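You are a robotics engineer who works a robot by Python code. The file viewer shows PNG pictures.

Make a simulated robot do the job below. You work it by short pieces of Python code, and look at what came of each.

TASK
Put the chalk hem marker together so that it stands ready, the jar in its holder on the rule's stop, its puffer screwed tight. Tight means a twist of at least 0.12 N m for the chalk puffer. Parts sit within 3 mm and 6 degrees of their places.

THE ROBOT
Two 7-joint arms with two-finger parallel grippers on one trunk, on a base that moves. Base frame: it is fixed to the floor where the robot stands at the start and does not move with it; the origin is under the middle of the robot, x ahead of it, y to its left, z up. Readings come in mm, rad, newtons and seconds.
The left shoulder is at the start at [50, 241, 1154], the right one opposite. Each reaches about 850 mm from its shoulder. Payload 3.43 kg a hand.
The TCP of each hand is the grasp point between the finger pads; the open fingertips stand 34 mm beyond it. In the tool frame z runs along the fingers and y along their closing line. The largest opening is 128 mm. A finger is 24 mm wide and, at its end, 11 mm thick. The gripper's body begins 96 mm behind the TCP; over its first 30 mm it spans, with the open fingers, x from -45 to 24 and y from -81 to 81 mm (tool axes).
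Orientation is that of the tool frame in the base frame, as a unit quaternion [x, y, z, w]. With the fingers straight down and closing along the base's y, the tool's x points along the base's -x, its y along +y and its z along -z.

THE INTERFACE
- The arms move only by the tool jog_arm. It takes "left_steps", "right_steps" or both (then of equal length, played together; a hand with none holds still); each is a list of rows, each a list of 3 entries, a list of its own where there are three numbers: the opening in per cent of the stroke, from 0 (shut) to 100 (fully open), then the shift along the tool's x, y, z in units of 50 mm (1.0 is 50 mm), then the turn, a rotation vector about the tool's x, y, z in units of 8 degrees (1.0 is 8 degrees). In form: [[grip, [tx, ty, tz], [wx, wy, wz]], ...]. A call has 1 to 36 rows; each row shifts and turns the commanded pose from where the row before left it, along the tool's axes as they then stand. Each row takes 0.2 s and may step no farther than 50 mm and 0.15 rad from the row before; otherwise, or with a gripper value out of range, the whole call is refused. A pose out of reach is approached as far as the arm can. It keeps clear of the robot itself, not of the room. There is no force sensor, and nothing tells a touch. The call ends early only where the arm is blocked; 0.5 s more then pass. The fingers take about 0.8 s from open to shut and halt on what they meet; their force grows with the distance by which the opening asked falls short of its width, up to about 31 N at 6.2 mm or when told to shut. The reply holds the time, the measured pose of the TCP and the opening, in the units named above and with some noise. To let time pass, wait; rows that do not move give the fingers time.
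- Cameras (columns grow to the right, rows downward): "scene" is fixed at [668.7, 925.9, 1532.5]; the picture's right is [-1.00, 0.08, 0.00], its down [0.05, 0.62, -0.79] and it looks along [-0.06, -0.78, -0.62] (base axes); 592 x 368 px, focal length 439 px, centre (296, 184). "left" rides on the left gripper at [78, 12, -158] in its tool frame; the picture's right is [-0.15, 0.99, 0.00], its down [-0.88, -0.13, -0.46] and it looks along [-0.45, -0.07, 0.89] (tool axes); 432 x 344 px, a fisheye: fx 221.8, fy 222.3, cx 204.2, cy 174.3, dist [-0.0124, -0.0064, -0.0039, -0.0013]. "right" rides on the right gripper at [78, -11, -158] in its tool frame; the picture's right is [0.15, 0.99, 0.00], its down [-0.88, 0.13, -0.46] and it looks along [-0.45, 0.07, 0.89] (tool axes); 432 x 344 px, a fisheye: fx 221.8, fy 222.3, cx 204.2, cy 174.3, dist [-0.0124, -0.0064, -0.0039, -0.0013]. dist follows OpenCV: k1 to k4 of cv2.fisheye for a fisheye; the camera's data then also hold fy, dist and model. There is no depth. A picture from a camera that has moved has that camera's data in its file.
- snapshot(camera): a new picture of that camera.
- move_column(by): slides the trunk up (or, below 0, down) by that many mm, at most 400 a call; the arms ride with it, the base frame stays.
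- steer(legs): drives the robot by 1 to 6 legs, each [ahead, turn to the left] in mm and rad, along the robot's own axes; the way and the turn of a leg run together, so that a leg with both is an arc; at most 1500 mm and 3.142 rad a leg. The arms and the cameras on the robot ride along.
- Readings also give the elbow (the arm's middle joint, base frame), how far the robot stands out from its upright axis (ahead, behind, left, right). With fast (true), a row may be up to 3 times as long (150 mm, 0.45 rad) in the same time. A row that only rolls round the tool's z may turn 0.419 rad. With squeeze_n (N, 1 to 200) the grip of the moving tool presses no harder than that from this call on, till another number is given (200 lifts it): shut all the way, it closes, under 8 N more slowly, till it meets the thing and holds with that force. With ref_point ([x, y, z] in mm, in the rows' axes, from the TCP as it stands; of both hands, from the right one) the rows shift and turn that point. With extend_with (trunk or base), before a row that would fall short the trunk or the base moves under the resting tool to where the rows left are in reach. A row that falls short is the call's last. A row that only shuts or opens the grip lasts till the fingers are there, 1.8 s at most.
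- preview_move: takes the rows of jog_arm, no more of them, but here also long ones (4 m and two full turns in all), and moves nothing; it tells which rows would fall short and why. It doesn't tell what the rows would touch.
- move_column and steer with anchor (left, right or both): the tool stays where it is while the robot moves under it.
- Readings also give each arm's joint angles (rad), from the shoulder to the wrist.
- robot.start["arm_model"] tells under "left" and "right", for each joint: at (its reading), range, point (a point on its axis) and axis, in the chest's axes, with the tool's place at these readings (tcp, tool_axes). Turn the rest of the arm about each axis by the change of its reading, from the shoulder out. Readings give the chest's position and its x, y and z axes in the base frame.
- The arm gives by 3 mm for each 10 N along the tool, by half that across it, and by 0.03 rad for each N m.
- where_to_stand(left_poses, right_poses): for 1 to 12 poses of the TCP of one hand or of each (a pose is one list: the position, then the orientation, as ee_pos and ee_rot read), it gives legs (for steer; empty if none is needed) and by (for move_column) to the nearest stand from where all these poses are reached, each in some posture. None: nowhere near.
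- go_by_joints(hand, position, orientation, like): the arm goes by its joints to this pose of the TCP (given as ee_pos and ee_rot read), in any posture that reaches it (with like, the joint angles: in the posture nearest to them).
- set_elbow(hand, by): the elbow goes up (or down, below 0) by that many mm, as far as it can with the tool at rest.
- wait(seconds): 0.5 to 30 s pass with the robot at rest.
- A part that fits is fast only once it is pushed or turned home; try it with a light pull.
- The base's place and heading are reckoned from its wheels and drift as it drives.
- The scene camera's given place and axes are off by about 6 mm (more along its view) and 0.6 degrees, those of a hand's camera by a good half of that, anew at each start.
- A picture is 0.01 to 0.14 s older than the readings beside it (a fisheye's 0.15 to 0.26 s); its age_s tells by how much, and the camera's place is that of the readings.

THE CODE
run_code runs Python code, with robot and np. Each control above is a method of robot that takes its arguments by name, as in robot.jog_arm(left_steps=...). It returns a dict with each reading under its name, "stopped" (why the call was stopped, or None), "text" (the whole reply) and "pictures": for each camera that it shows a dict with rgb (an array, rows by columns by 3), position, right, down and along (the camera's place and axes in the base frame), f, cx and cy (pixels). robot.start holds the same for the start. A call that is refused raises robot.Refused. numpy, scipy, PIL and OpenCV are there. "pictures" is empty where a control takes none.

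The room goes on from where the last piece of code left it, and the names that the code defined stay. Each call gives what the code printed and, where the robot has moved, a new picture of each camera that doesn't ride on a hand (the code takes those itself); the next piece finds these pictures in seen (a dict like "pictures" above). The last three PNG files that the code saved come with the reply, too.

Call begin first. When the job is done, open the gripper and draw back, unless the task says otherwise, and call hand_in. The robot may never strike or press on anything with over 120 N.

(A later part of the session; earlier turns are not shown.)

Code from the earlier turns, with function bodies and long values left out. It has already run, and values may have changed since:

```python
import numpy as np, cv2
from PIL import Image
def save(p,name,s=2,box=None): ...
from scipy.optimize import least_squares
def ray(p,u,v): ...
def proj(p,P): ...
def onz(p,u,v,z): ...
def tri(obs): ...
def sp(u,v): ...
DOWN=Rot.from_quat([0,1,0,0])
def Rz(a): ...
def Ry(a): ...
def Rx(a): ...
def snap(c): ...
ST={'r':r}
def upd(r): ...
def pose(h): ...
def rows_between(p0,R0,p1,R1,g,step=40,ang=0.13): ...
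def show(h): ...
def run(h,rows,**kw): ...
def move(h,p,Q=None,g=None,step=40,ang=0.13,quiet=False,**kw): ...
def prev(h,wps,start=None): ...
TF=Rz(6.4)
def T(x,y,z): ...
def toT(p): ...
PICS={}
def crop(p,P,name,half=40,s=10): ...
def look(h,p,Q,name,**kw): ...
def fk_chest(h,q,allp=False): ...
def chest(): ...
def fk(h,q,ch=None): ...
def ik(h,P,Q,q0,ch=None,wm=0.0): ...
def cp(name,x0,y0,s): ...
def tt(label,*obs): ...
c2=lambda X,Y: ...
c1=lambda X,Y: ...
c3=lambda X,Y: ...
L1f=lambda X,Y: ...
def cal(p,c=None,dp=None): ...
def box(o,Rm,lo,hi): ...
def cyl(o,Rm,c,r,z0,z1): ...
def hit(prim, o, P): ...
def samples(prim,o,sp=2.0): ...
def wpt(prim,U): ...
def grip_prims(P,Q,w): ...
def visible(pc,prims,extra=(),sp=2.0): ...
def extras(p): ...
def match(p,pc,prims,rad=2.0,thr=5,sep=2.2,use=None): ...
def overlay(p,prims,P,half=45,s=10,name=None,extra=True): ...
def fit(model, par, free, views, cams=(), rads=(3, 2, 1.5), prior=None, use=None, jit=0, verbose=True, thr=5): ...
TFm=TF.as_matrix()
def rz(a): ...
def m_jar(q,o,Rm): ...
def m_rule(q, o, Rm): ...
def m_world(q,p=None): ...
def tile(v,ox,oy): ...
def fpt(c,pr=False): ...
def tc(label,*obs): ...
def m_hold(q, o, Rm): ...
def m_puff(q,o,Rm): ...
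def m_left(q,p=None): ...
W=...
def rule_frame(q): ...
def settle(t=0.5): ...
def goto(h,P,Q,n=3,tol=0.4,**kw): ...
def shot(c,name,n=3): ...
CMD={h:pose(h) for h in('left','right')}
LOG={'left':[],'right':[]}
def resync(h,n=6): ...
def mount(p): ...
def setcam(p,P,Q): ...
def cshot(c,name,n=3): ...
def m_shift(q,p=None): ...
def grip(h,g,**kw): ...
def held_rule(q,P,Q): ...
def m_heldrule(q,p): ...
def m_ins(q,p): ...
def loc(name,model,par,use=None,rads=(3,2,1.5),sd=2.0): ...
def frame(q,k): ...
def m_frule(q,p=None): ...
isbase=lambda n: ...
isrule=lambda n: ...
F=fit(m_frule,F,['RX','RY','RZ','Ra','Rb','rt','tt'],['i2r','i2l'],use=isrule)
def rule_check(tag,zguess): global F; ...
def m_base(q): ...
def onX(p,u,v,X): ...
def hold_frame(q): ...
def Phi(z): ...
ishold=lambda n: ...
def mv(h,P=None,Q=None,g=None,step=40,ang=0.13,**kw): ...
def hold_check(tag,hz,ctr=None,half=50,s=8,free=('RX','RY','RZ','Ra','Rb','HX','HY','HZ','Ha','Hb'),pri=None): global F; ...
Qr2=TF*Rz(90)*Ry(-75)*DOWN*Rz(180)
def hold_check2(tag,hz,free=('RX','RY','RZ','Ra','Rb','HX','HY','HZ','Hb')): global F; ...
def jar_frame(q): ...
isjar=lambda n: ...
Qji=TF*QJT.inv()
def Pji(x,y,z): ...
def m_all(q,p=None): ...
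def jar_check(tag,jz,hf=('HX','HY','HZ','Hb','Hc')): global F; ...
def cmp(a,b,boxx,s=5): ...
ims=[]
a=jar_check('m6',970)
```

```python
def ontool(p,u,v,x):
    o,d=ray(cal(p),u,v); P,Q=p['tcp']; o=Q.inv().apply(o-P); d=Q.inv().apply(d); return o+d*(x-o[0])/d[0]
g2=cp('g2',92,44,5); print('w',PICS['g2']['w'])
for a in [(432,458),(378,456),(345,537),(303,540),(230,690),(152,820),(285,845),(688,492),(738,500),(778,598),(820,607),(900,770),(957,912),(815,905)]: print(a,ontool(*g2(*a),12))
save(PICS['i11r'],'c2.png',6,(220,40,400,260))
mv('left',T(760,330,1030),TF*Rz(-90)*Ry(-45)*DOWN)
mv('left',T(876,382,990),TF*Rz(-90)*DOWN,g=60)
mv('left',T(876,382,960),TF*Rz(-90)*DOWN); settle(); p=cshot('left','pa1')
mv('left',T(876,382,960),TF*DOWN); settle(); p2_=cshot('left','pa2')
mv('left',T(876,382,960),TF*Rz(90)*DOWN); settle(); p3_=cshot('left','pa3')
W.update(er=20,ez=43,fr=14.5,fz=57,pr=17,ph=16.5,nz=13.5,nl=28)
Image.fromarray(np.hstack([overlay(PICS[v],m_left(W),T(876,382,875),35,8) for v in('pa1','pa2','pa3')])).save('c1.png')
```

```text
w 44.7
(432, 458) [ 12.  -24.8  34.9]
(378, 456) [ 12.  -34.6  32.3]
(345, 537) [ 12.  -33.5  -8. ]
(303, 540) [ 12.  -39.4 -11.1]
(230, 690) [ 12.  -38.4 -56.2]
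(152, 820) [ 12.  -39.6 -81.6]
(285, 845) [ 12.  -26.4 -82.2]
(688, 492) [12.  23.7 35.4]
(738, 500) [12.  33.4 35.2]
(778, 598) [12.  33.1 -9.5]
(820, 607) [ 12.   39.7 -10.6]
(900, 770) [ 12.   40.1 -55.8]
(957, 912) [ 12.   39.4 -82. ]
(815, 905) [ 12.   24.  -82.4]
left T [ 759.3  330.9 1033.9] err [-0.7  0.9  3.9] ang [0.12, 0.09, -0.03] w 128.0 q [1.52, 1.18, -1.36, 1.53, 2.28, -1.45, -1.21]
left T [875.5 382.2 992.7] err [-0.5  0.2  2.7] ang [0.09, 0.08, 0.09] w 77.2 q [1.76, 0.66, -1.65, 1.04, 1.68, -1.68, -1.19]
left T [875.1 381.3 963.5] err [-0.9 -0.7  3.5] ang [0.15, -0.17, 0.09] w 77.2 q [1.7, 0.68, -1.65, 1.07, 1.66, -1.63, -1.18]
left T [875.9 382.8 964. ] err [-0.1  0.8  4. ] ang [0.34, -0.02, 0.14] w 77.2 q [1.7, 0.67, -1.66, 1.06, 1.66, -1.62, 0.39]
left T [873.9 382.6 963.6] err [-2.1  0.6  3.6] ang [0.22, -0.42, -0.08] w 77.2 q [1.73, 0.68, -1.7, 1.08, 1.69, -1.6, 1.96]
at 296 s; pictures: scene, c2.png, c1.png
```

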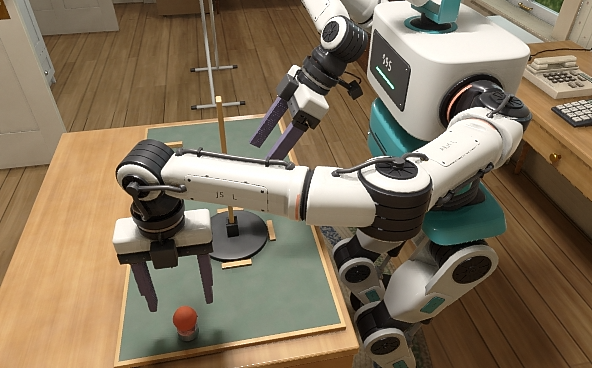

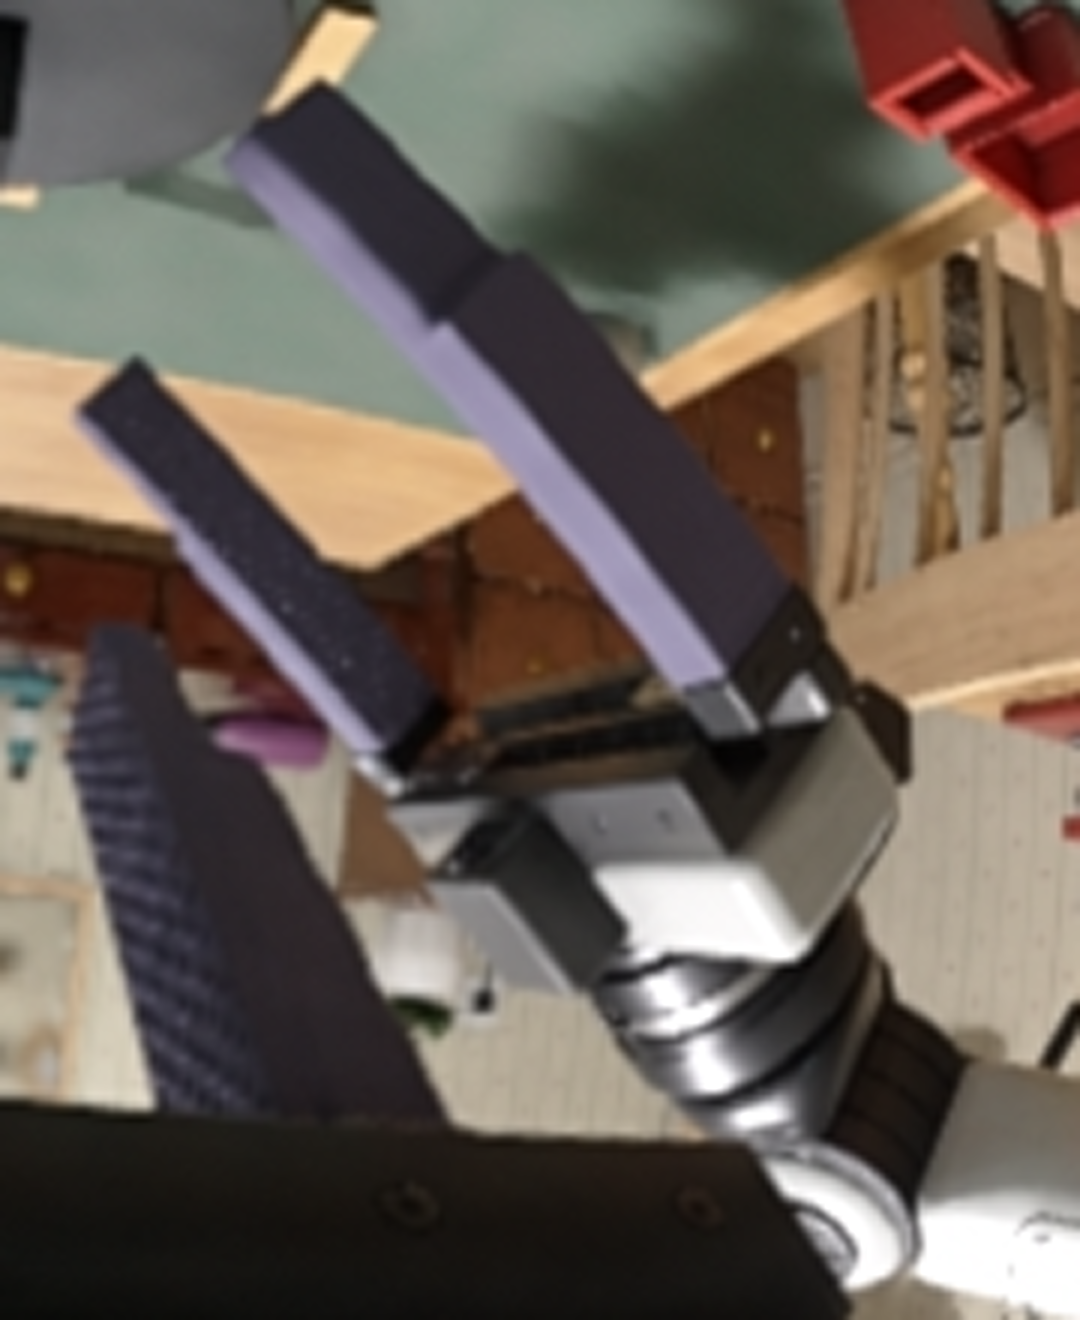

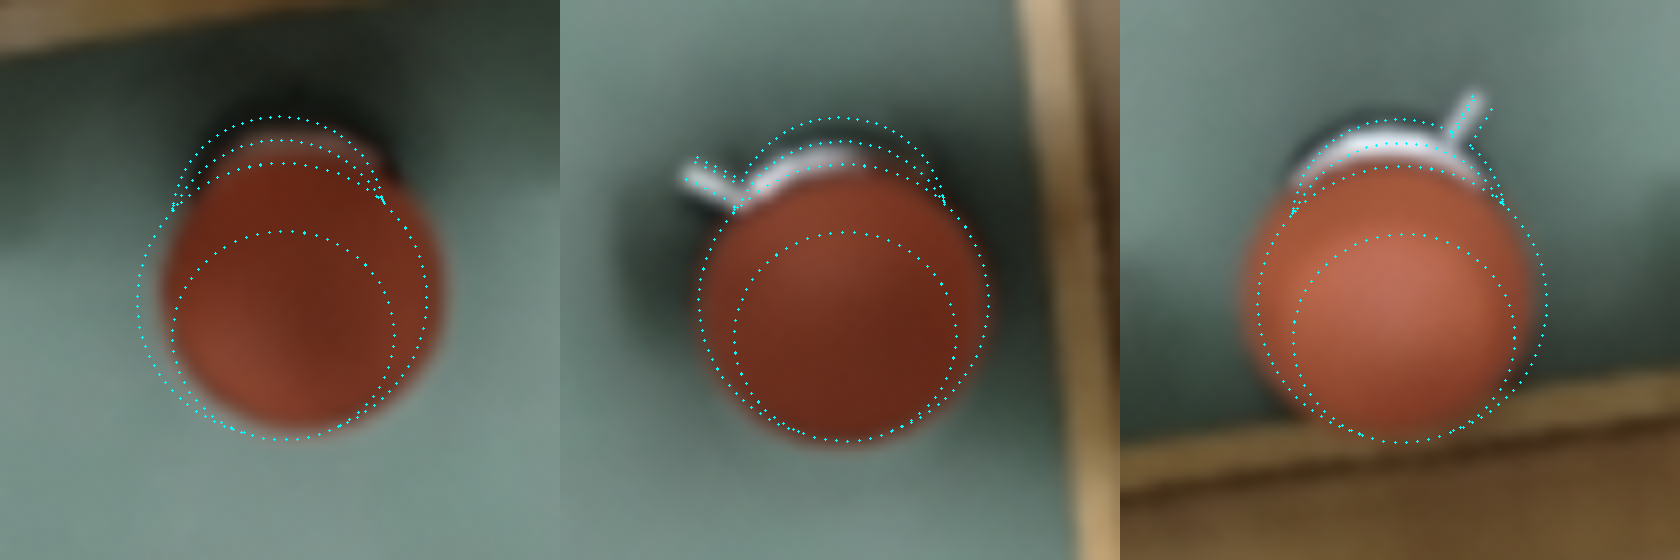

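```python
resync('left',5)
def red_contour(p,P,half=40):
    u,v=np.round(proj(cal(p),P)[0]).astype(int); x0=max(u-half,0);y0=max(v-half,0); s=6
    im=cv2.resize(np.ascontiguousarray(p['rgb'][y0:v+half,x0:u+half]),None,fx=s,fy=s,interpolation=cv2.INTER_CUBIC).astype(float)
    red=(im[...,0]-im[...,1])/(im[...,0]+im[...,1]+10)
    m=(red>0.135).astype(np.uint8); n,lab=cv2.connectedComponents(m); l=lab[(v-y0)*s,(u-x0)*s]
    c=max(cv2.findContours((lab==l).astype(np.uint8),cv2.RETR_EXTERNAL,cv2.CHAIN_APPROX_NONE)[0],key=len)[:,0,:][::6]
    return np.c_[x0+(c[:,0]+.5)/s-.5,y0+(c[:,1]+.5)/s-.5]
def prof(b): return np.array([[7,16.5],[7.5,b[0]],[b[1],b[2]],[b[3],b[4]],[b[5],b[6]],[6,b[7]-0.8],[0,b[7]]])
def sdf(r,z,pf):
    d=np.full(r.shape,1e9)
    for a,b in zip(pf[:-1],pf[1:]):
        e=b-a;t=np.clip(((r-a[0])*e[0]+(z-a[1])*e[1])/(e@e),0,1); d=np.minimum(d,np.hypot(r-a[0]-t*e[0],z-a[1]-t*e[1]))
    ins=(r<np.interp(z,pf[:,1],pf[:,0]))&(z>pf[0,1])&(z<pf[-1,1]); return np.where(ins,-d,d)
def rays(p,uv): 
    pc=cal(p); return pc['position'],np.array([ray(pc,*a)[1] for a in uv])
def sil(o,D,O,Rm,pf):
    t=np.linalg.norm(O+Rm@[0,0,40]-o)+np.arange(-30,30,0.7); X=(o+D[:,None,:]*t[None,:,None]-O)@Rm
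    return sdf(np.hypot(X[...,0],X[...,1]),X[...,2],pf).min(1)
for v in('pa1','pa2','pa3'): PICS[v]['position']=PICS[v]['position']+T(-0.9,0.4,3.5)
VS=['pa1','pa2','pa3','p1','p2','b1','k7r','cal1','cal3']
RS={v:rays(PICS[v],red_contour(PICS[v],T(877,382,886))) for v in VS}
def f(x):
    return np.concatenate([sil(RS[v][0]+x[10+3*i:13+3*i],RS[v][1],T(x[0],x[1],W['z0']),np.eye(3),prof(x[2:10])) for i,v in enumerate(VS)]+[x[10:]/0.8,(x[2:10]-b0)*0.2])
b0=np.array([22,15,29,20,43,14.5,56,62.])
s=least_squares(f,np.r_[877,382,b0,np.zeros(3*len(VS))],loss='soft_l1',f_scale=0.4,max_nfev=25)
print(s.x[:10],s.x[10:].reshape(-1,3).round(1).tolist(),np.median(np.abs(s.fun)))
BP=s.x[2:10]; W.update(px=s.x[0],py=s.x[1],er=BP[3],ez=BP[4],fr=BP[5],fz=BP[6])
Image.fromarray(np.hstack([overlay(PICS[v],m_left(W),T(876,382,875),35,7) for v in('pa1','pa3','p2','k7r')])).save('c1.png')
```

```text
resync left [-0.9  0.4  3.5] [0.18, -0.09, 0.04]
[ 858.8  374.9   12.8   30.3   61.7 -264.2 -165.1   22.3   86.1   -1.3] [[-19.8, -15.8, 3.5], [-12.2, -9.9, 1.3], [-14.0, 19.5, -78.9], [2.3, -7.6, 6.7], [19.3, -7.4, 11.1], [42.8, 53.9, -58.6], [-10.3, 256.6, -103.5], [7.9, 33.7, -46.8], [-16.1, -2.9, -4.5]] 0.04872927682192721
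Traceback (most recent call last):
  File "code61", line 30, in <module>
    Image.fromarray(np.hstack([overlay(PICS[v],m_left(W),T(876,382,875),35,7) for v in('pa1','pa3','p2','k7r')])).save('c1.png')
                               ~~~~~~~^^^^^^^^^^^^^^^^^^^^^^^^^^^^^^^^^^^^^^^
  File "code17", line 88, in overlay
    for n,U,uv,nr,I in visible(pc,prims,extras(p) if extra else (),1.5):
                       ~~~~~~~^^^^^^^^^^^^^^^^^^^^^^^^^^^^^^^^^^^^^^^^^
  File "code17", line 53, in visible
    U,Tn,I=samples(pr,o,sp)
           ~~~~~~~^^^^^^^^^
  File "code17", line 38, in samples
    U.append(np.c_[np.cos(a),np.sin(a),np.full(n,z)]);Tn.append(np.c_[-np.sin(a),np.cos(a),np.zeros(n)]);I.append(np.full(n,e))
                                       ~~~~~~~^^^^^
ValueError: negative dimensions are not allowed
at 296 s; pictures: none, as the robot has not moved
```

```python
def red_contour(p,P,half=40,thr=0.09):
    u,v=np.round(proj(cal(p),P)[0]).astype(int); x0=max(u-half,0);y0=max(v-half,0); s=6
    im=cv2.resize(np.ascontiguousarray(p['rgb'][y0:v+half,x0:u+half]),None,fx=s,fy=s,interpolation=cv2.INTER_CUBIC).astype(float)
    red=(im[...,0]-2*im[...,1]+im[...,2])/(im.sum(-1)+10)
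    m=(red>thr).astype(np.uint8); n,lab=cv2.connectedComponents(m); l=lab[(v-y0)*s,(u-x0)*s]
    c=max(cv2.findContours((lab==l).astype(np.uint8),cv2.RETR_EXTERNAL,cv2.CHAIN_APPROX_NONE)[0],key=len)[:,0,:][::6]
    return np.c_[x0+(c[:,0]+.5)/s-.5,y0+(c[:,1]+.5)/s-.5]
VS=['pa1','pa2','pa3','p1','p2','k7r']
CT={v:red_contour(PICS[v],T(877,382,886)) for v in VS}
RS={v:rays(PICS[v],CT[v]) for v in VS}
x0=np.r_[877,382,b0,np.zeros(3*len(VS))]
wt={v:np.ones(len(CT[v]),bool) for v in VS}
for it,cut in enumerate([4,2,1]):
    xs=x0 if it==0 else s.x
    wt={v:np.abs(sil(RS[v][0]+xs[10+3*i:13+3*i],RS[v][1],T(xs[0],xs[1],W['z0']),np.eye(3),prof(xs[2:10])))<cut for i,v in enumerate(VS)}
    def f(x):
        return np.concatenate([sil(RS[v][0]+x[10+3*i:13+3*i],RS[v][1][wt[v]],T(x[0],x[1],W['z0']),np.eye(3),prof(x[2:10])) for i,v in enumerate(VS)]+[x[10:]*2,(x[2:10]-b0)*0.3])
    s=least_squares(f,xs,bounds=(x0-5,x0+5),max_nfev=15)
print(s.x[:10],s.x[10:].reshape(-1,3).round(1).tolist(),np.median(np.abs(s.fun)))
BP=s.x[2:10]; W.update(px=s.x[0],py=s.x[1],er=BP[3],ez=BP[4],fr=BP[5],fz=BP[6])
ims=[]
for v in VS:
    im=overlay(PICS[v],m_left(W),T(876,382,875),35,7); _,xx,yy=crop(cal(PICS[v]),T(876,382,875),None,35,7)
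    for (u,w),k in zip(CT[v],wt[v]): cv2.circle(im,(int((u-xx+.5)*7),int((w-yy+.5)*7)),1,(255,255,0) if k else (0,0,255),-1)
    ims.append(im)
Image.fromarray(np.vstack([np.hstack(ims[:3]),np.hstack(ims[3:])])).save('c1.png')
```

```text
[877.4 382.6  20.1  17.1  29.8  20.   42.9  14.5  55.3  60.9] [[-0.7, -0.5, 0.1], [0.6, 0.0, -0.2], [0.4, -0.2, -0.1], [1.3, 0.7, 0.6], [-0.3, -0.1, 0.6], [-1.2, 0.1, -0.2]] 0.2929191367893015
at 296 s; pictures: c1.png
```

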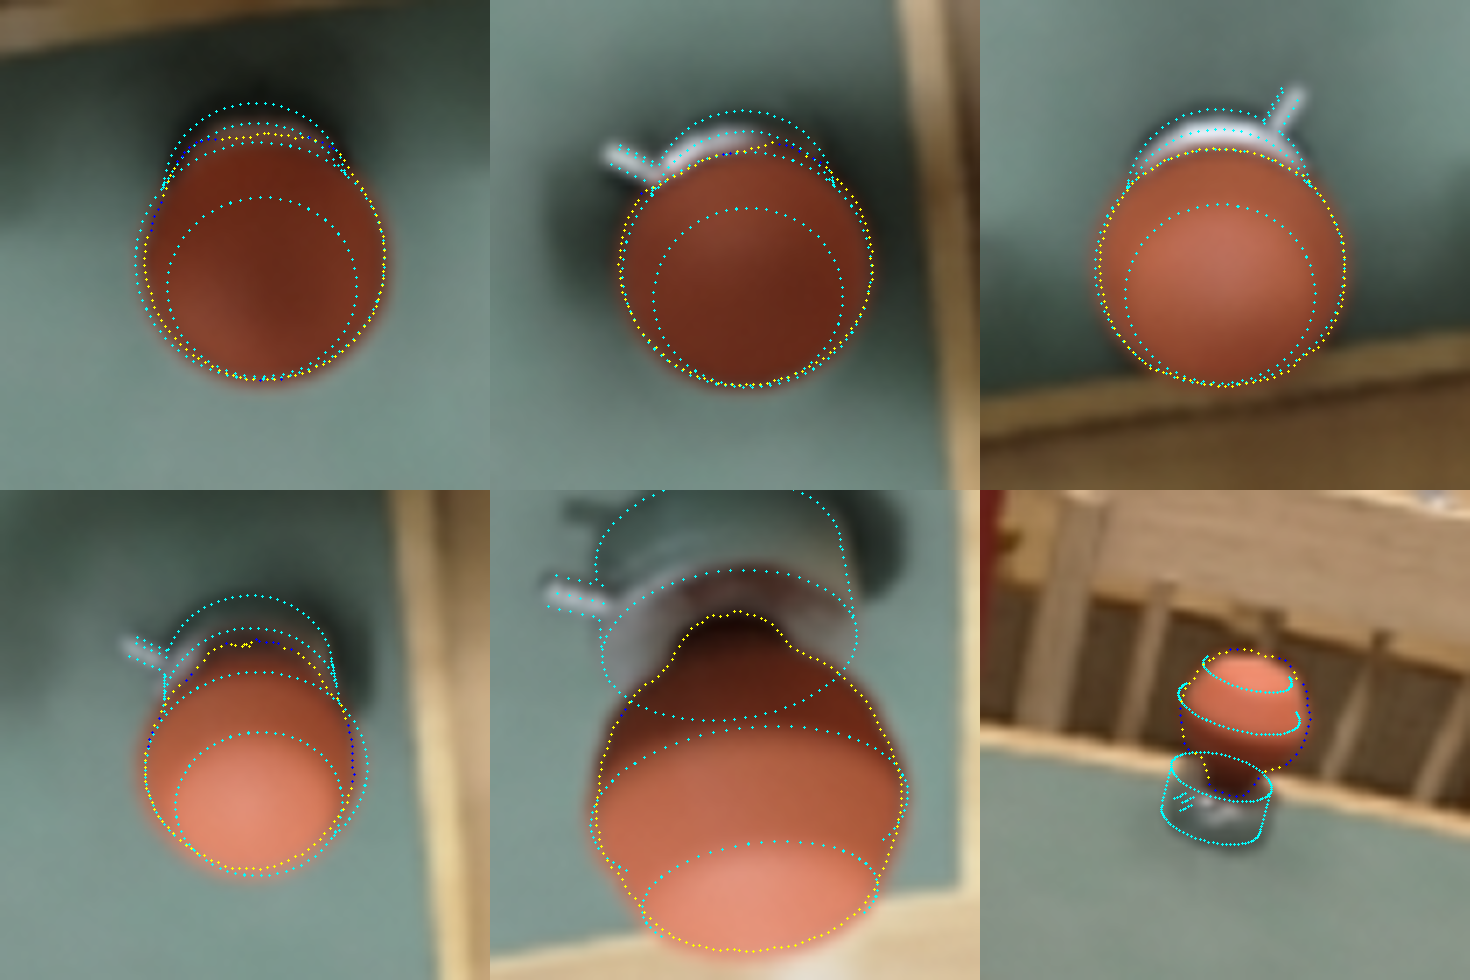

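```python
def bulb_ctr(name,P):
    p=PICS[name]; c=red_contour(p,P); o,D=rays(p,c); best=None
    def f(x): return sil(o,D,np.array([x[0],x[1],P[2]-43]),np.eye(3),prof(BP)+np.array([x[2],0]))
    s=least_squares(f,[P[0],P[1],0],loss='cauchy',f_scale=0.3,bounds=([P[0]-6,P[1]-6,-1.5],[P[0]+6,P[1]+6,1.5]),max_nfev=30)
    return toT([s.x[0],s.x[1],P[2]]),s.x[2]
Pb=T(877.6,382.6,W['z0']+37+34)
mv('left',Pb+[0,0,25],g=55); mv('left',Pb,step=10)
res=[]
for k,roll in enumerate([-90,0,90,180]):
    mv('left',Pb,TF*DOWN*Rz(roll),ang=0.2 if False else 0.13); settle(); cshot('left','pb%d'%k)
    c,dr=bulb_ctr('pb%d'%k,T(877.6,382.6,W['z0']+43)); res.append(c); print(roll,np.round(c,2).tolist(),round(dr,2))
print(np.mean(res,0).round(2).tolist())
Image.fromarray(np.hstack([cv2.resize(PICS['pb%d'%k]['rgb'][95:195,150:260],None,fx=4,fy=4,interpolation=cv2.INTER_CUBIC) for k in range(4)])).save('c1.png')
```

```text
left T [877.9 381.8 936.7] err [ 0.3 -0.8 -2.1] ang [-0.05, -0.4, -0.36] w 70.2 q [1.72, 0.67, -1.78, 1.08, 1.72, -1.52, 1.95]
left T [877.4 382.9 912.3] err [-0.2  0.3 -1.5] ang [-0.05, -0.4, -0.36] w 70.2 q [1.68, 0.68, -1.78, 1.08, 1.7, -1.48, 1.96]
left T [877.5 383.3 912.7] err [-0.1  0.7 -1.1] ang [-0.08, 0.09, -0.4] w 70.2 q [1.67, 0.67, -1.78, 1.06, 1.71, -1.49, 1.94]
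-90 [878.02, 382.36, 885.85] 0.39
left T [878.1 383.  913.5] err [ 0.5  0.4 -0.3] ang [0.11, -0.12, -0.33] w 70.2 q [1.62, 0.67, -1.67, 1.06, 1.64, -1.52, 0.38]
0 [876.59, 381.95, 885.85] 0.12
left T [878.1 383.2 913. ] err [ 0.5  0.6 -0.8] ang [-0.08, 0.09, -0.24] w 70.2 q [1.59, 0.68, -1.62, 1.06, 1.6, -1.54, -1.19]
90 [877.53, 380.96, 885.85] -0.3
left T [877.6 383.3 913.9] err [-0.   0.7  0.1] ang [-0.11, 0.01, -0.09] w 70.2 q [1.56, 0.68, -1.59, 1.06, 1.58, -1.54, -2.76]
180 [878.38, 382.16, 885.85] 0.44
[877.63, 381.86, 885.85]
at 310 s; pictures: scene, c1.png
```

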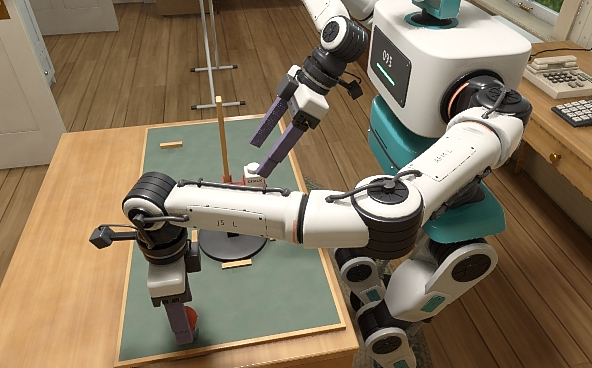

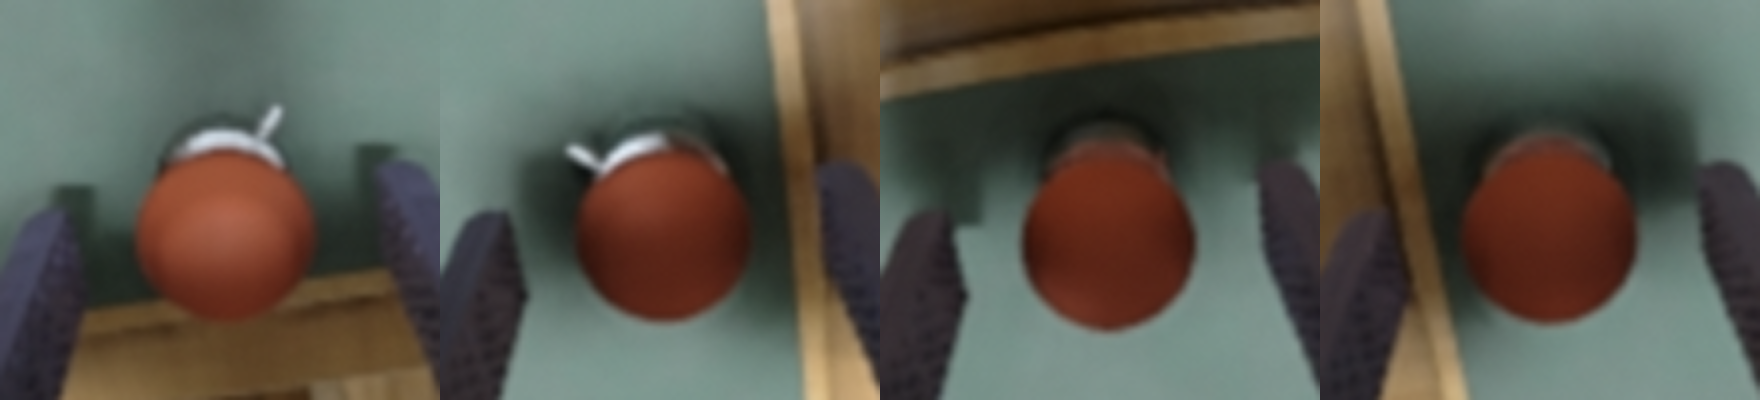

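```python
Pb=T(877.6,381.9,W['z0']+36+34)
Qb0=TF*DOWN*Rz(-75)
mv('left',Pb+[0,0,1],TF*DOWN*Rz(50),ang=0.14); mv('left',Pb,Qb0,ang=0.14,g=40); settle(); cshot('left','pc0')
grip('left',0,squeeze_n=10); settle(1.0); cshot('left','pc1'); print(ST['r']['left_gripper_width'])
mv('left',Pb+[0,0,8],step=4); mv('left',Pb+[0,0,80],step=20); settle(); cshot('left','pc2')
Image.fromarray(np.vstack([cmp('pc0','pc1',(155,95,255,195),5),cmp('pc1','pc2',(155,95,255,195),5)])).save('c1.png')
```

```text
left T [877.2 383.3 914.2] err [-0.4  1.4  0.4] ang [-0.05, -0.1, 0.17] w 70.2 q [1.52, 0.68, -1.53, 1.06, 1.53, -1.56, -0.48]
left T [878.  382.6 911.8] err [ 0.4  0.7 -1. ] ang [0.09, 0.06, 0.09] w 51.0 q [1.49, 0.67, -1.48, 1.05, 1.49, -1.58, 1.69]
left width 39.5
39.5
left T [878.4 382.6 920.2] err [ 0.8  0.7 -0.6] ang [0.09, 0.06, -0.16] w 39.5 q [1.5, 0.67, -1.47, 1.06, 1.49, -1.59, 1.69]
left T [878.3 382.9 992.9] err [0.7 1.  0.1] ang [0.09, 0.06, -0.16] w 39.5 q [1.62, 0.65, -1.42, 1.02, 1.51, -1.75, 1.68]
at 323 s; pictures: scene, c1.png
```

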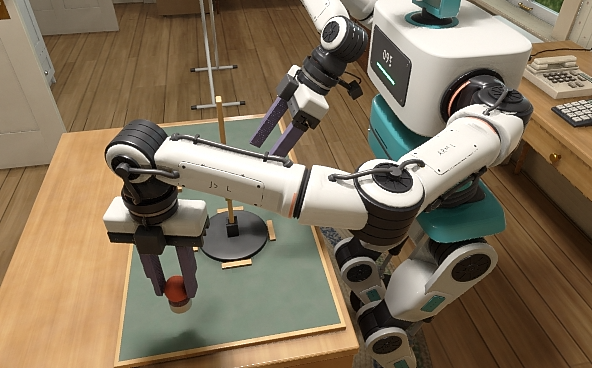

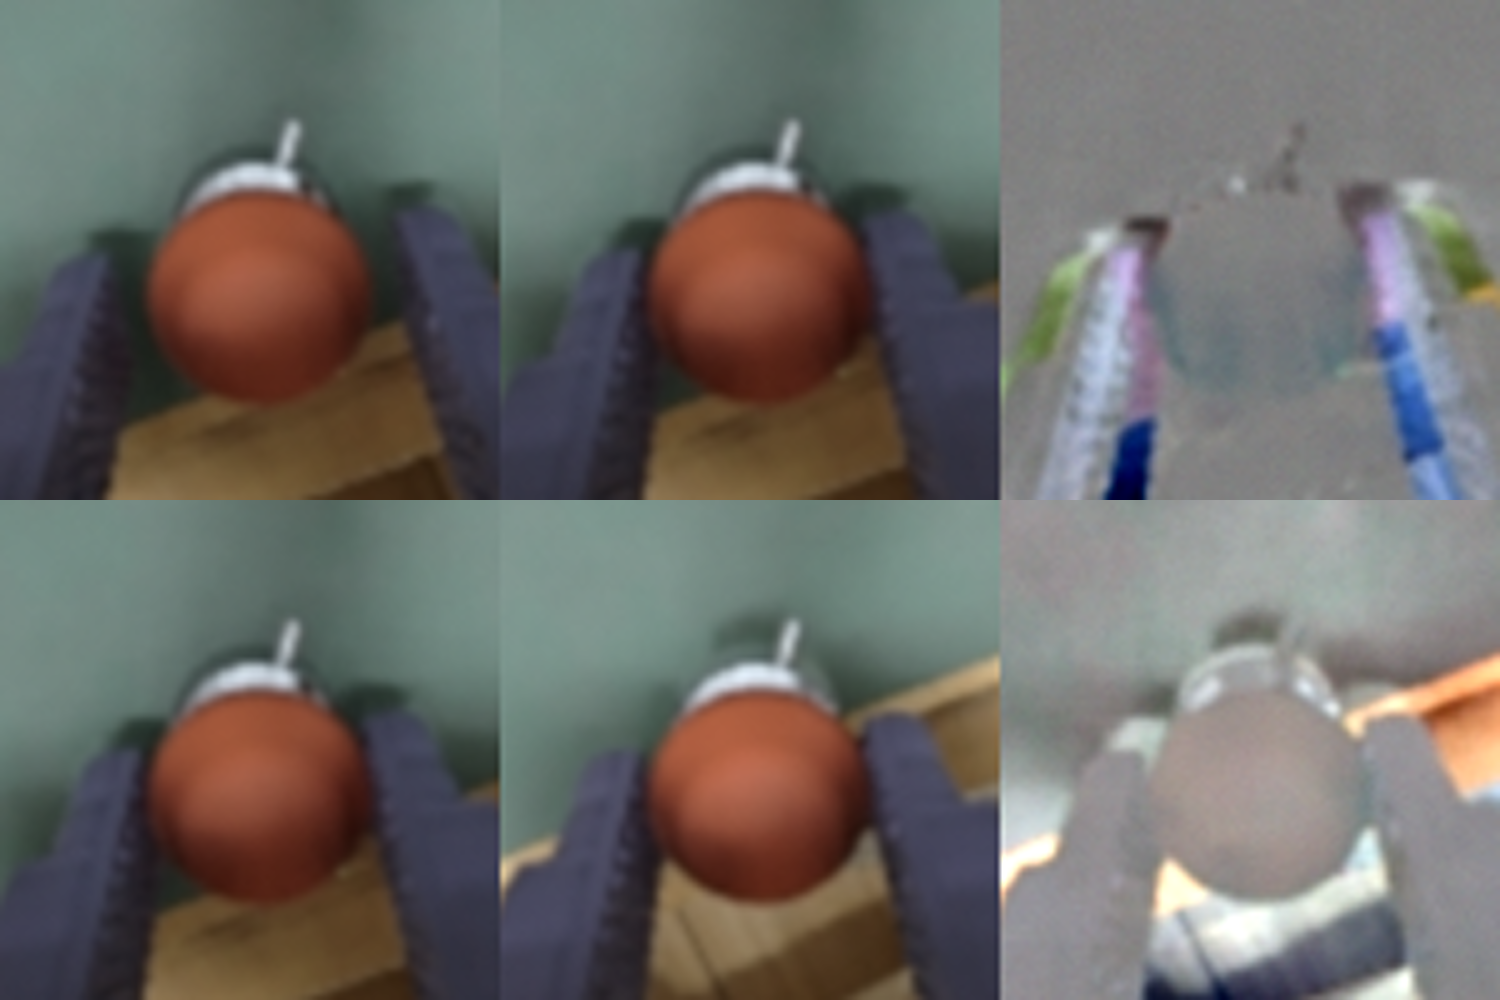

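```python
mv('right',T(695,163,1095)); mv('right',T(720,-40,1095),g=100)
mv('right',T(760,-40,1060),TF*Rz(-60)*Ry(10)*DOWN)
mv('right',T(750,0,1000),TF*Rz(90)*Ry(-45)*DOWN*Rz(180))
mv('right',T(735,40,960),Qr2); mv('right',T(735,85,945),Qr2,step=20); settle()
resync('right',4)
pr=cshot('right','n1r')
F.update(JX=728,JY=164,JZ=970,Jb=0,Jc=0,Hb=0,Ha=0,Hc=90,HX=780.3,HY=163.6,HZ=966)
loc('n1r',m_all,F,use=isbase)
overlay(pr,m_all(F),T(745,164,1000),55,9,'c1.png'); save(pr,'r.png',2)
Pn=T(728,164,1014+70)
print(prev('left',[(T(850,350,1130),Qb0),(T(728,290,1130),Qb0),(Pn+[0,0,40],TF*DOWN*Rz(-90)),(Pn,TF*DOWN*Rz(-90)),(Pn,TF*DOWN*Rz(30)),(Pn,TF*DOWN*Rz(150)),(Pn,TF*DOWN*Rz(200))],CMD['left']))
```

```text
right T [ 696.4  161.5 1095.5] err [ 1.4 -1.5  0.5] ang [0.1, -0.21, 0.12] w 89.9 q [2.23, -0.1, -1.66, 1.71, -1.54, 1.46, -1.34]
right T [ 719.5  -41.9 1095.4] err [-0.5 -1.9  0.4] ang [0.28, -0.25, 0.31] w 128.1 q [2.24, 0.59, -1.74, 2.2, -1.62, 1.42, -1.54]
right T [ 758.7  -41.5 1060.5] err [-1.3 -1.5  0.5] ang [-0.19, 0.02, -0.19] w 128.1 q [2.0, 0.49, -1.75, 1.49, -1.04, 1.55, -1.11]
right T [ 749.5   -0.9 1000.4] err [-0.5 -0.9  0.4] ang [0.04, 0.03, -0.33] w 128.1 q [1.72, 0.83, -1.72, 1.79, -0.93, 0.91, -0.82]
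right T [734.8  40.3 959.9] err [-0.2  0.3 -0.1] ang [-0.16, -0.34, 0.18] w 128.1 q [1.16, 0.87, -1.45, 1.76, -0.55, 0.67, -1.47]
right T [735.8  84.9 944.7] err [ 0.8 -0.1 -0.3] ang [-0.21, -0.29, 0.11] w 128.1 q [1.15, 0.75, -1.48, 1.73, -0.6, 0.58, -1.44]
resync right [-0.3 -0.6  0.1] [-0.13, -0.15, -0.06]
n1r camera moved by [1.0, -1.02, -0.93]
c1.png origin 168 17 scale 9
every row is in reach
at 332 s; pictures: scene, c1.png, r.png
```

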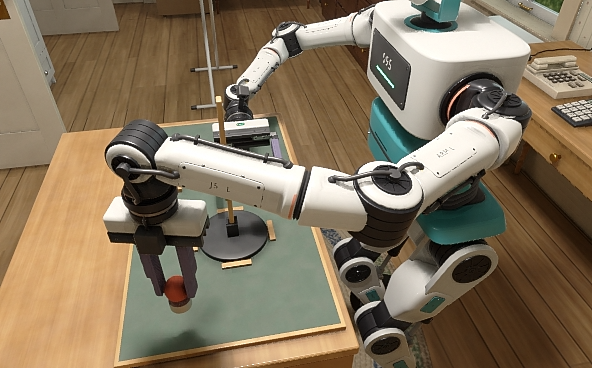

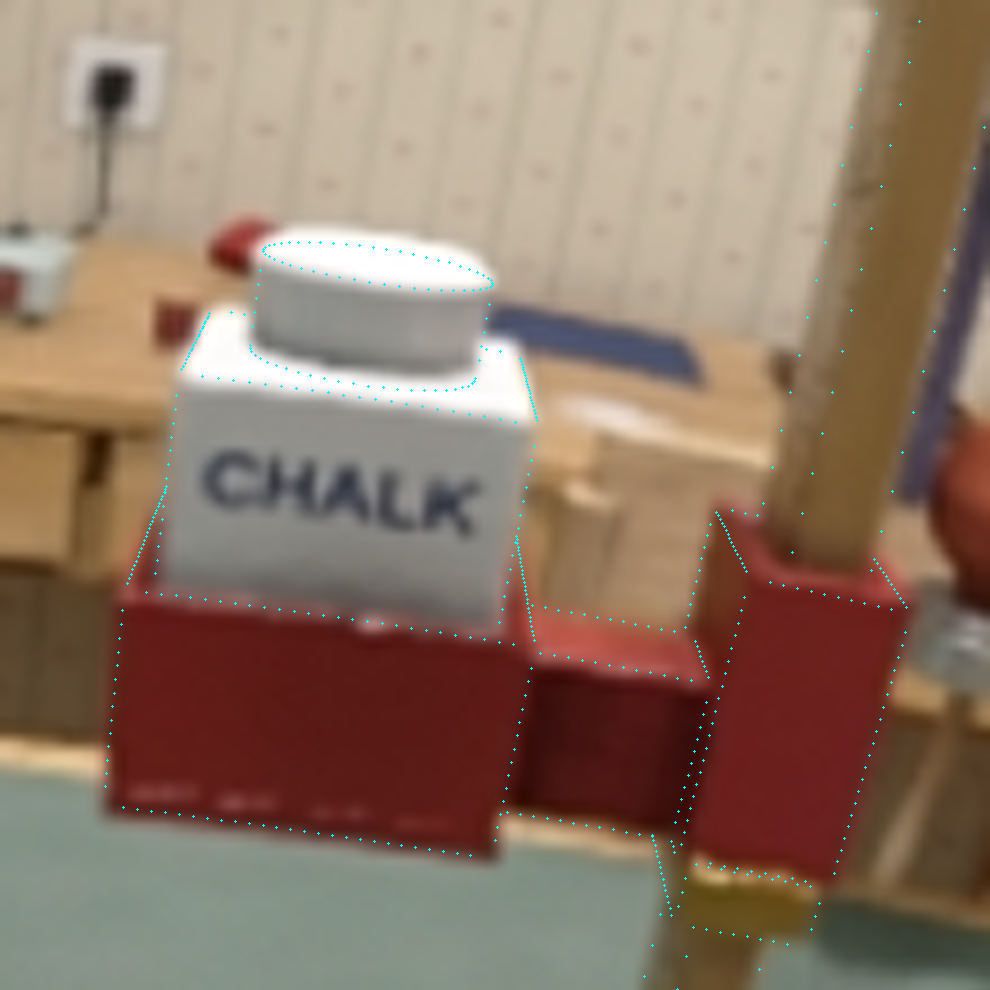

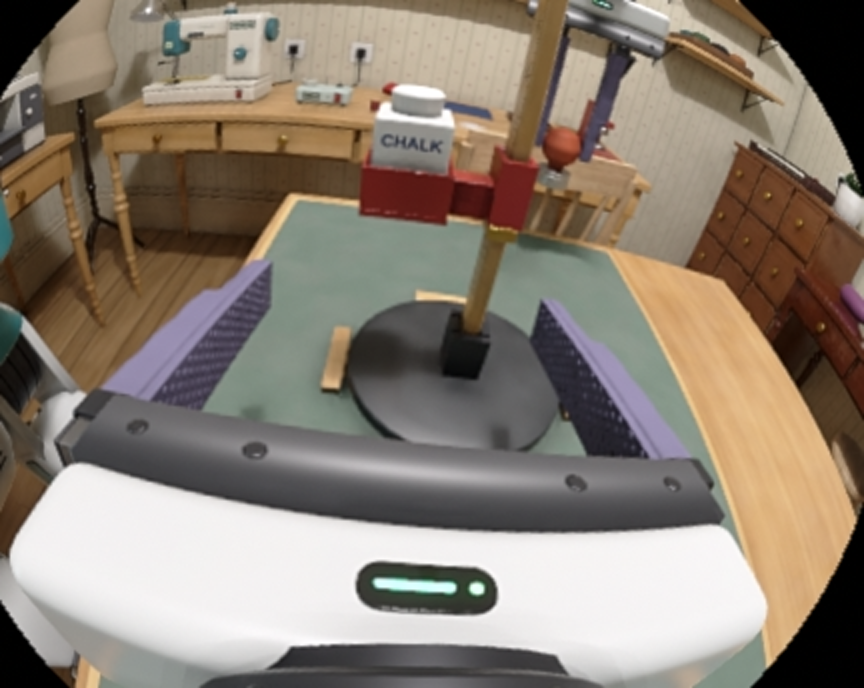

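```python
mv('left',T(850,350,1130),Qb0,step=30); mv('left',T(728,290,1130),TF*DOWN,step=30); mv('left',T(725,164,1130),TF*DOWN,step=20)
mv('left',T(728,164,1108),TF*DOWN,step=8); settle()
pr=cshot('right','n2r'); pl=cshot('left','n2l')
F.update({k:W[k] for k in('pr','ph','er','ez','fr','fz','nz','nl')}); F.update(PX=728,PY=164,PZ=1038,Pa=0,Pb=0,Pc=-127-75,er=20)
def m_all(q,p=None):
    d=m_frule(q); d.update(m_hold(q,*frame(q,'H'))); d.update(m_jar(q,*frame(q,'J'))); d.update(m_puff(q,*frame(q,'P'))); return d
loc('n2r',m_all,F,use=isbase); loc('n2l',m_all,F,use=lambda n:isbase(n))
Image.fromarray(np.hstack([overlay(pr,m_all(F),T(735,164,1030),45,9),overlay(pl,m_all(F),T(728,164,1020),45,9)])).save('c1.png')
save(shot('scene','s'),'s.png',5,(170,40,330,220))
```

```text
left T [ 849.2  349.5 1130.4] err [-0.8 -0.5  0.4] ang [0.09, 0.06, -0.16] w 39.5 q [1.96, 0.58, -1.56, 0.99, 1.72, -1.94, 1.75]
left T [ 728.4  290.9 1128.4] err [ 0.4  0.9 -1.6] ang [-0.35, -0.1, -0.09] w 39.5 q [2.08, 0.79, -1.6, 1.65, 1.97, -1.87, 0.91]
left T [ 726.   164.2 1128. ] err [ 1.   0.2 -2. ] ang [-0.23, 0.01, 0.37] w 39.5 q [2.09, 0.47, -1.6, 1.56, 2.04, -1.77, 1.14]
left T [ 728.4  164.3 1107.3] err [ 0.4  0.3 -0.7] ang [-0.34, 0.02, 0.25] w 39.5 q [2.05, 0.49, -1.61, 1.6, 2.01, -1.74, 1.14]
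n2r camera moved by [0.94, -1.24, -0.6]
n2l camera moved by [-0.84, -1.38, -1.39]
at 339 s; pictures: scene, c1.png, s.png
```

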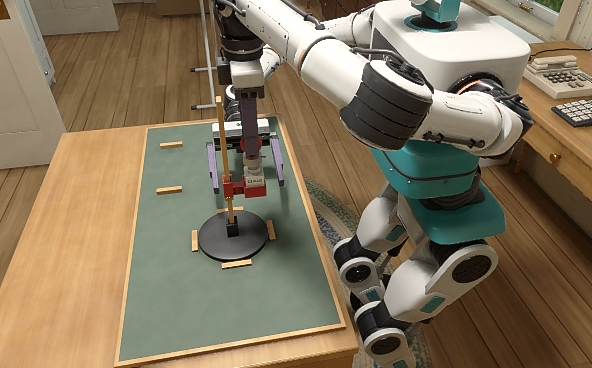

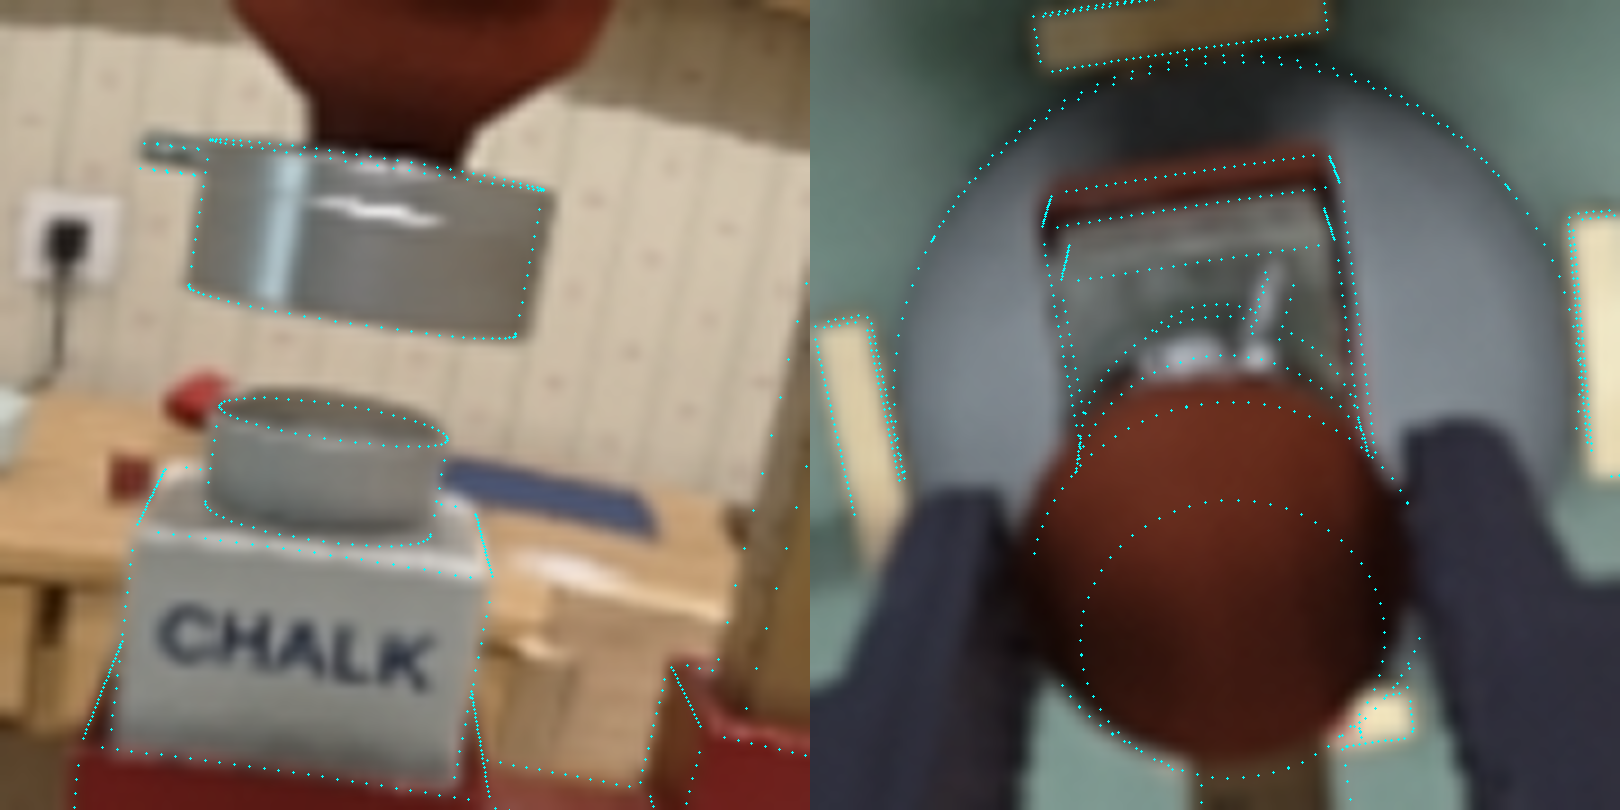

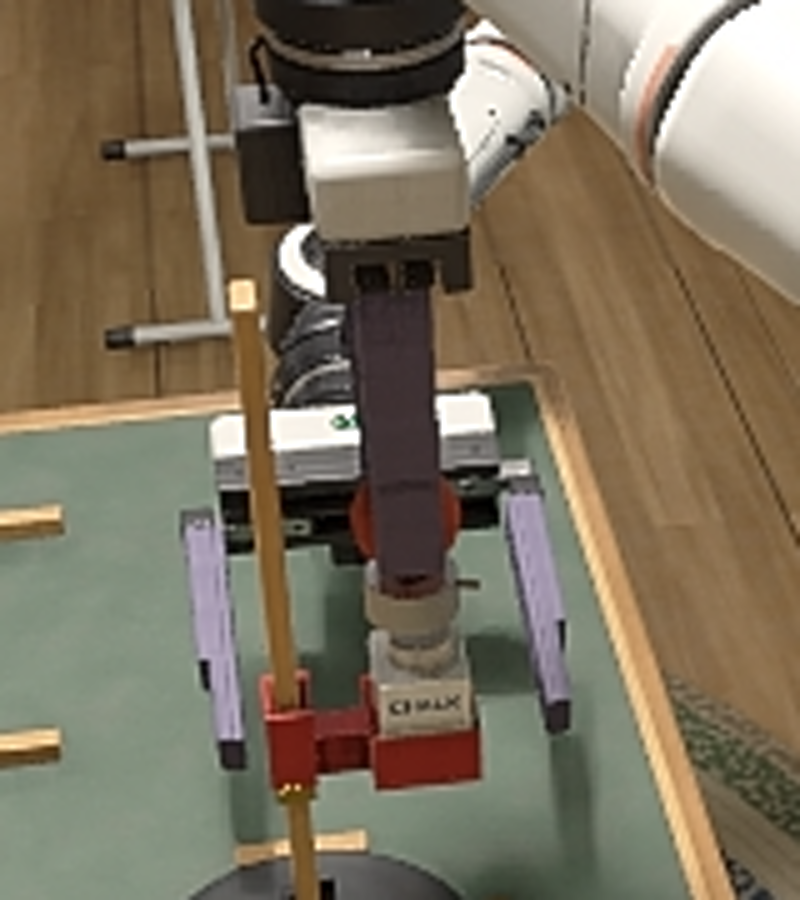

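```python
def cap_fit(name,z):
    q=fit(m_all,dict(F,PZ=z,pr=17.3),['PX','PZ','Pb','pr'],[name],use=lambda n:n=='cap',verbose=False,rads=(2.5,1.5),prior={'Pb':(0,1),'pr':(17.3,.1)})
    return q
def jar_fit_l(name):
    def m(q,p):
        s=TFm@[q['dx'],q['dy'],0]; return {k:(v[0],v[1]+(s if k in('cup','jar','neck','brg','slv') else 0),v[2],v[3]) for k,v in m_all(q,p).items()}
    q=fit(m,dict(F,dx=0,dy=0),['dx','dy'],[name],use=lambda n:n in('cup','jar'),verbose=False,rads=(3,2,1.5),thr=3)
    return np.round([F['JX']+q['dx'],F['JY']+q['dy']],2).tolist()
CAMR=PICS['n2r']['position'].copy()
q=fit(m_all,F,['JX','JZ','Jb'],['n1r','n2r'],use=isjar,rads=(2,1.5),prior={'Jb':(0,1)})
ims=[]
for k,roll in enumerate([0,-90,0,90,180]):
    mv('left',T(728,164,1108),TF*DOWN*Rz(roll),ang=0.14,quiet=True); settle()
    pr=cshot('right','o%dr'%k); pr['position']=CAMR; pl=cshot('left','o%dl'%k)
    F['Pc']=-127-75-roll
    q=cap_fit('o%dr'%k,1038)
    print(roll,'cap',np.round([q['PX'],q['PZ'],q['Pb'],q['pr']],2).tolist(),'jar seen from left',jar_fit_l('o%dl'%k),'read',toT(LOG['left'][-1][:3]),ST['r']['left_joint angles'][6])
    if k: ims.append(np.vstack([overlay(pr,m_all(q),T(735,164,1030),40,6),overlay(pl,m_all(F),T(728,164,1020),40,6)]))
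Image.fromarray(np.hstack(ims)).save('c1.png')
```

```text
{'n1r': (92, 0.2), 'n2r': (84, 0.3)}
{'JX': 728.7, 'JZ': 970.82, 'Jb': -1.49}
0 cap [728.53, 1037.98, 0.12, 17.83] jar seen from left [728.57, 164.66] read [ 1.1  0.  -0.8] 1.145
-90 cap [729.83, 1037.11, -0.15, 17.84] jar seen from left [726.89, 166.91] read [ 1.3  1.3 -1.7] 2.642
0 cap [728.83, 1038.02, 0.14, 17.81] jar seen from left [728.1, 163.57] read [ 1.3  0.3 -0.5] 1.141
90 cap [729.08, 1038.13, 0.39, 17.64] jar seen from left [727.08, 161.15] read [ 0.7  0.9 -1.3] -0.393
180 cap [730.77, 1038.66, 0.33, 17.75] jar seen from left [726.45, 162.84] read [0.1 1.2 1.2] -1.976
at 353 s; pictures: scene, c1.png
```

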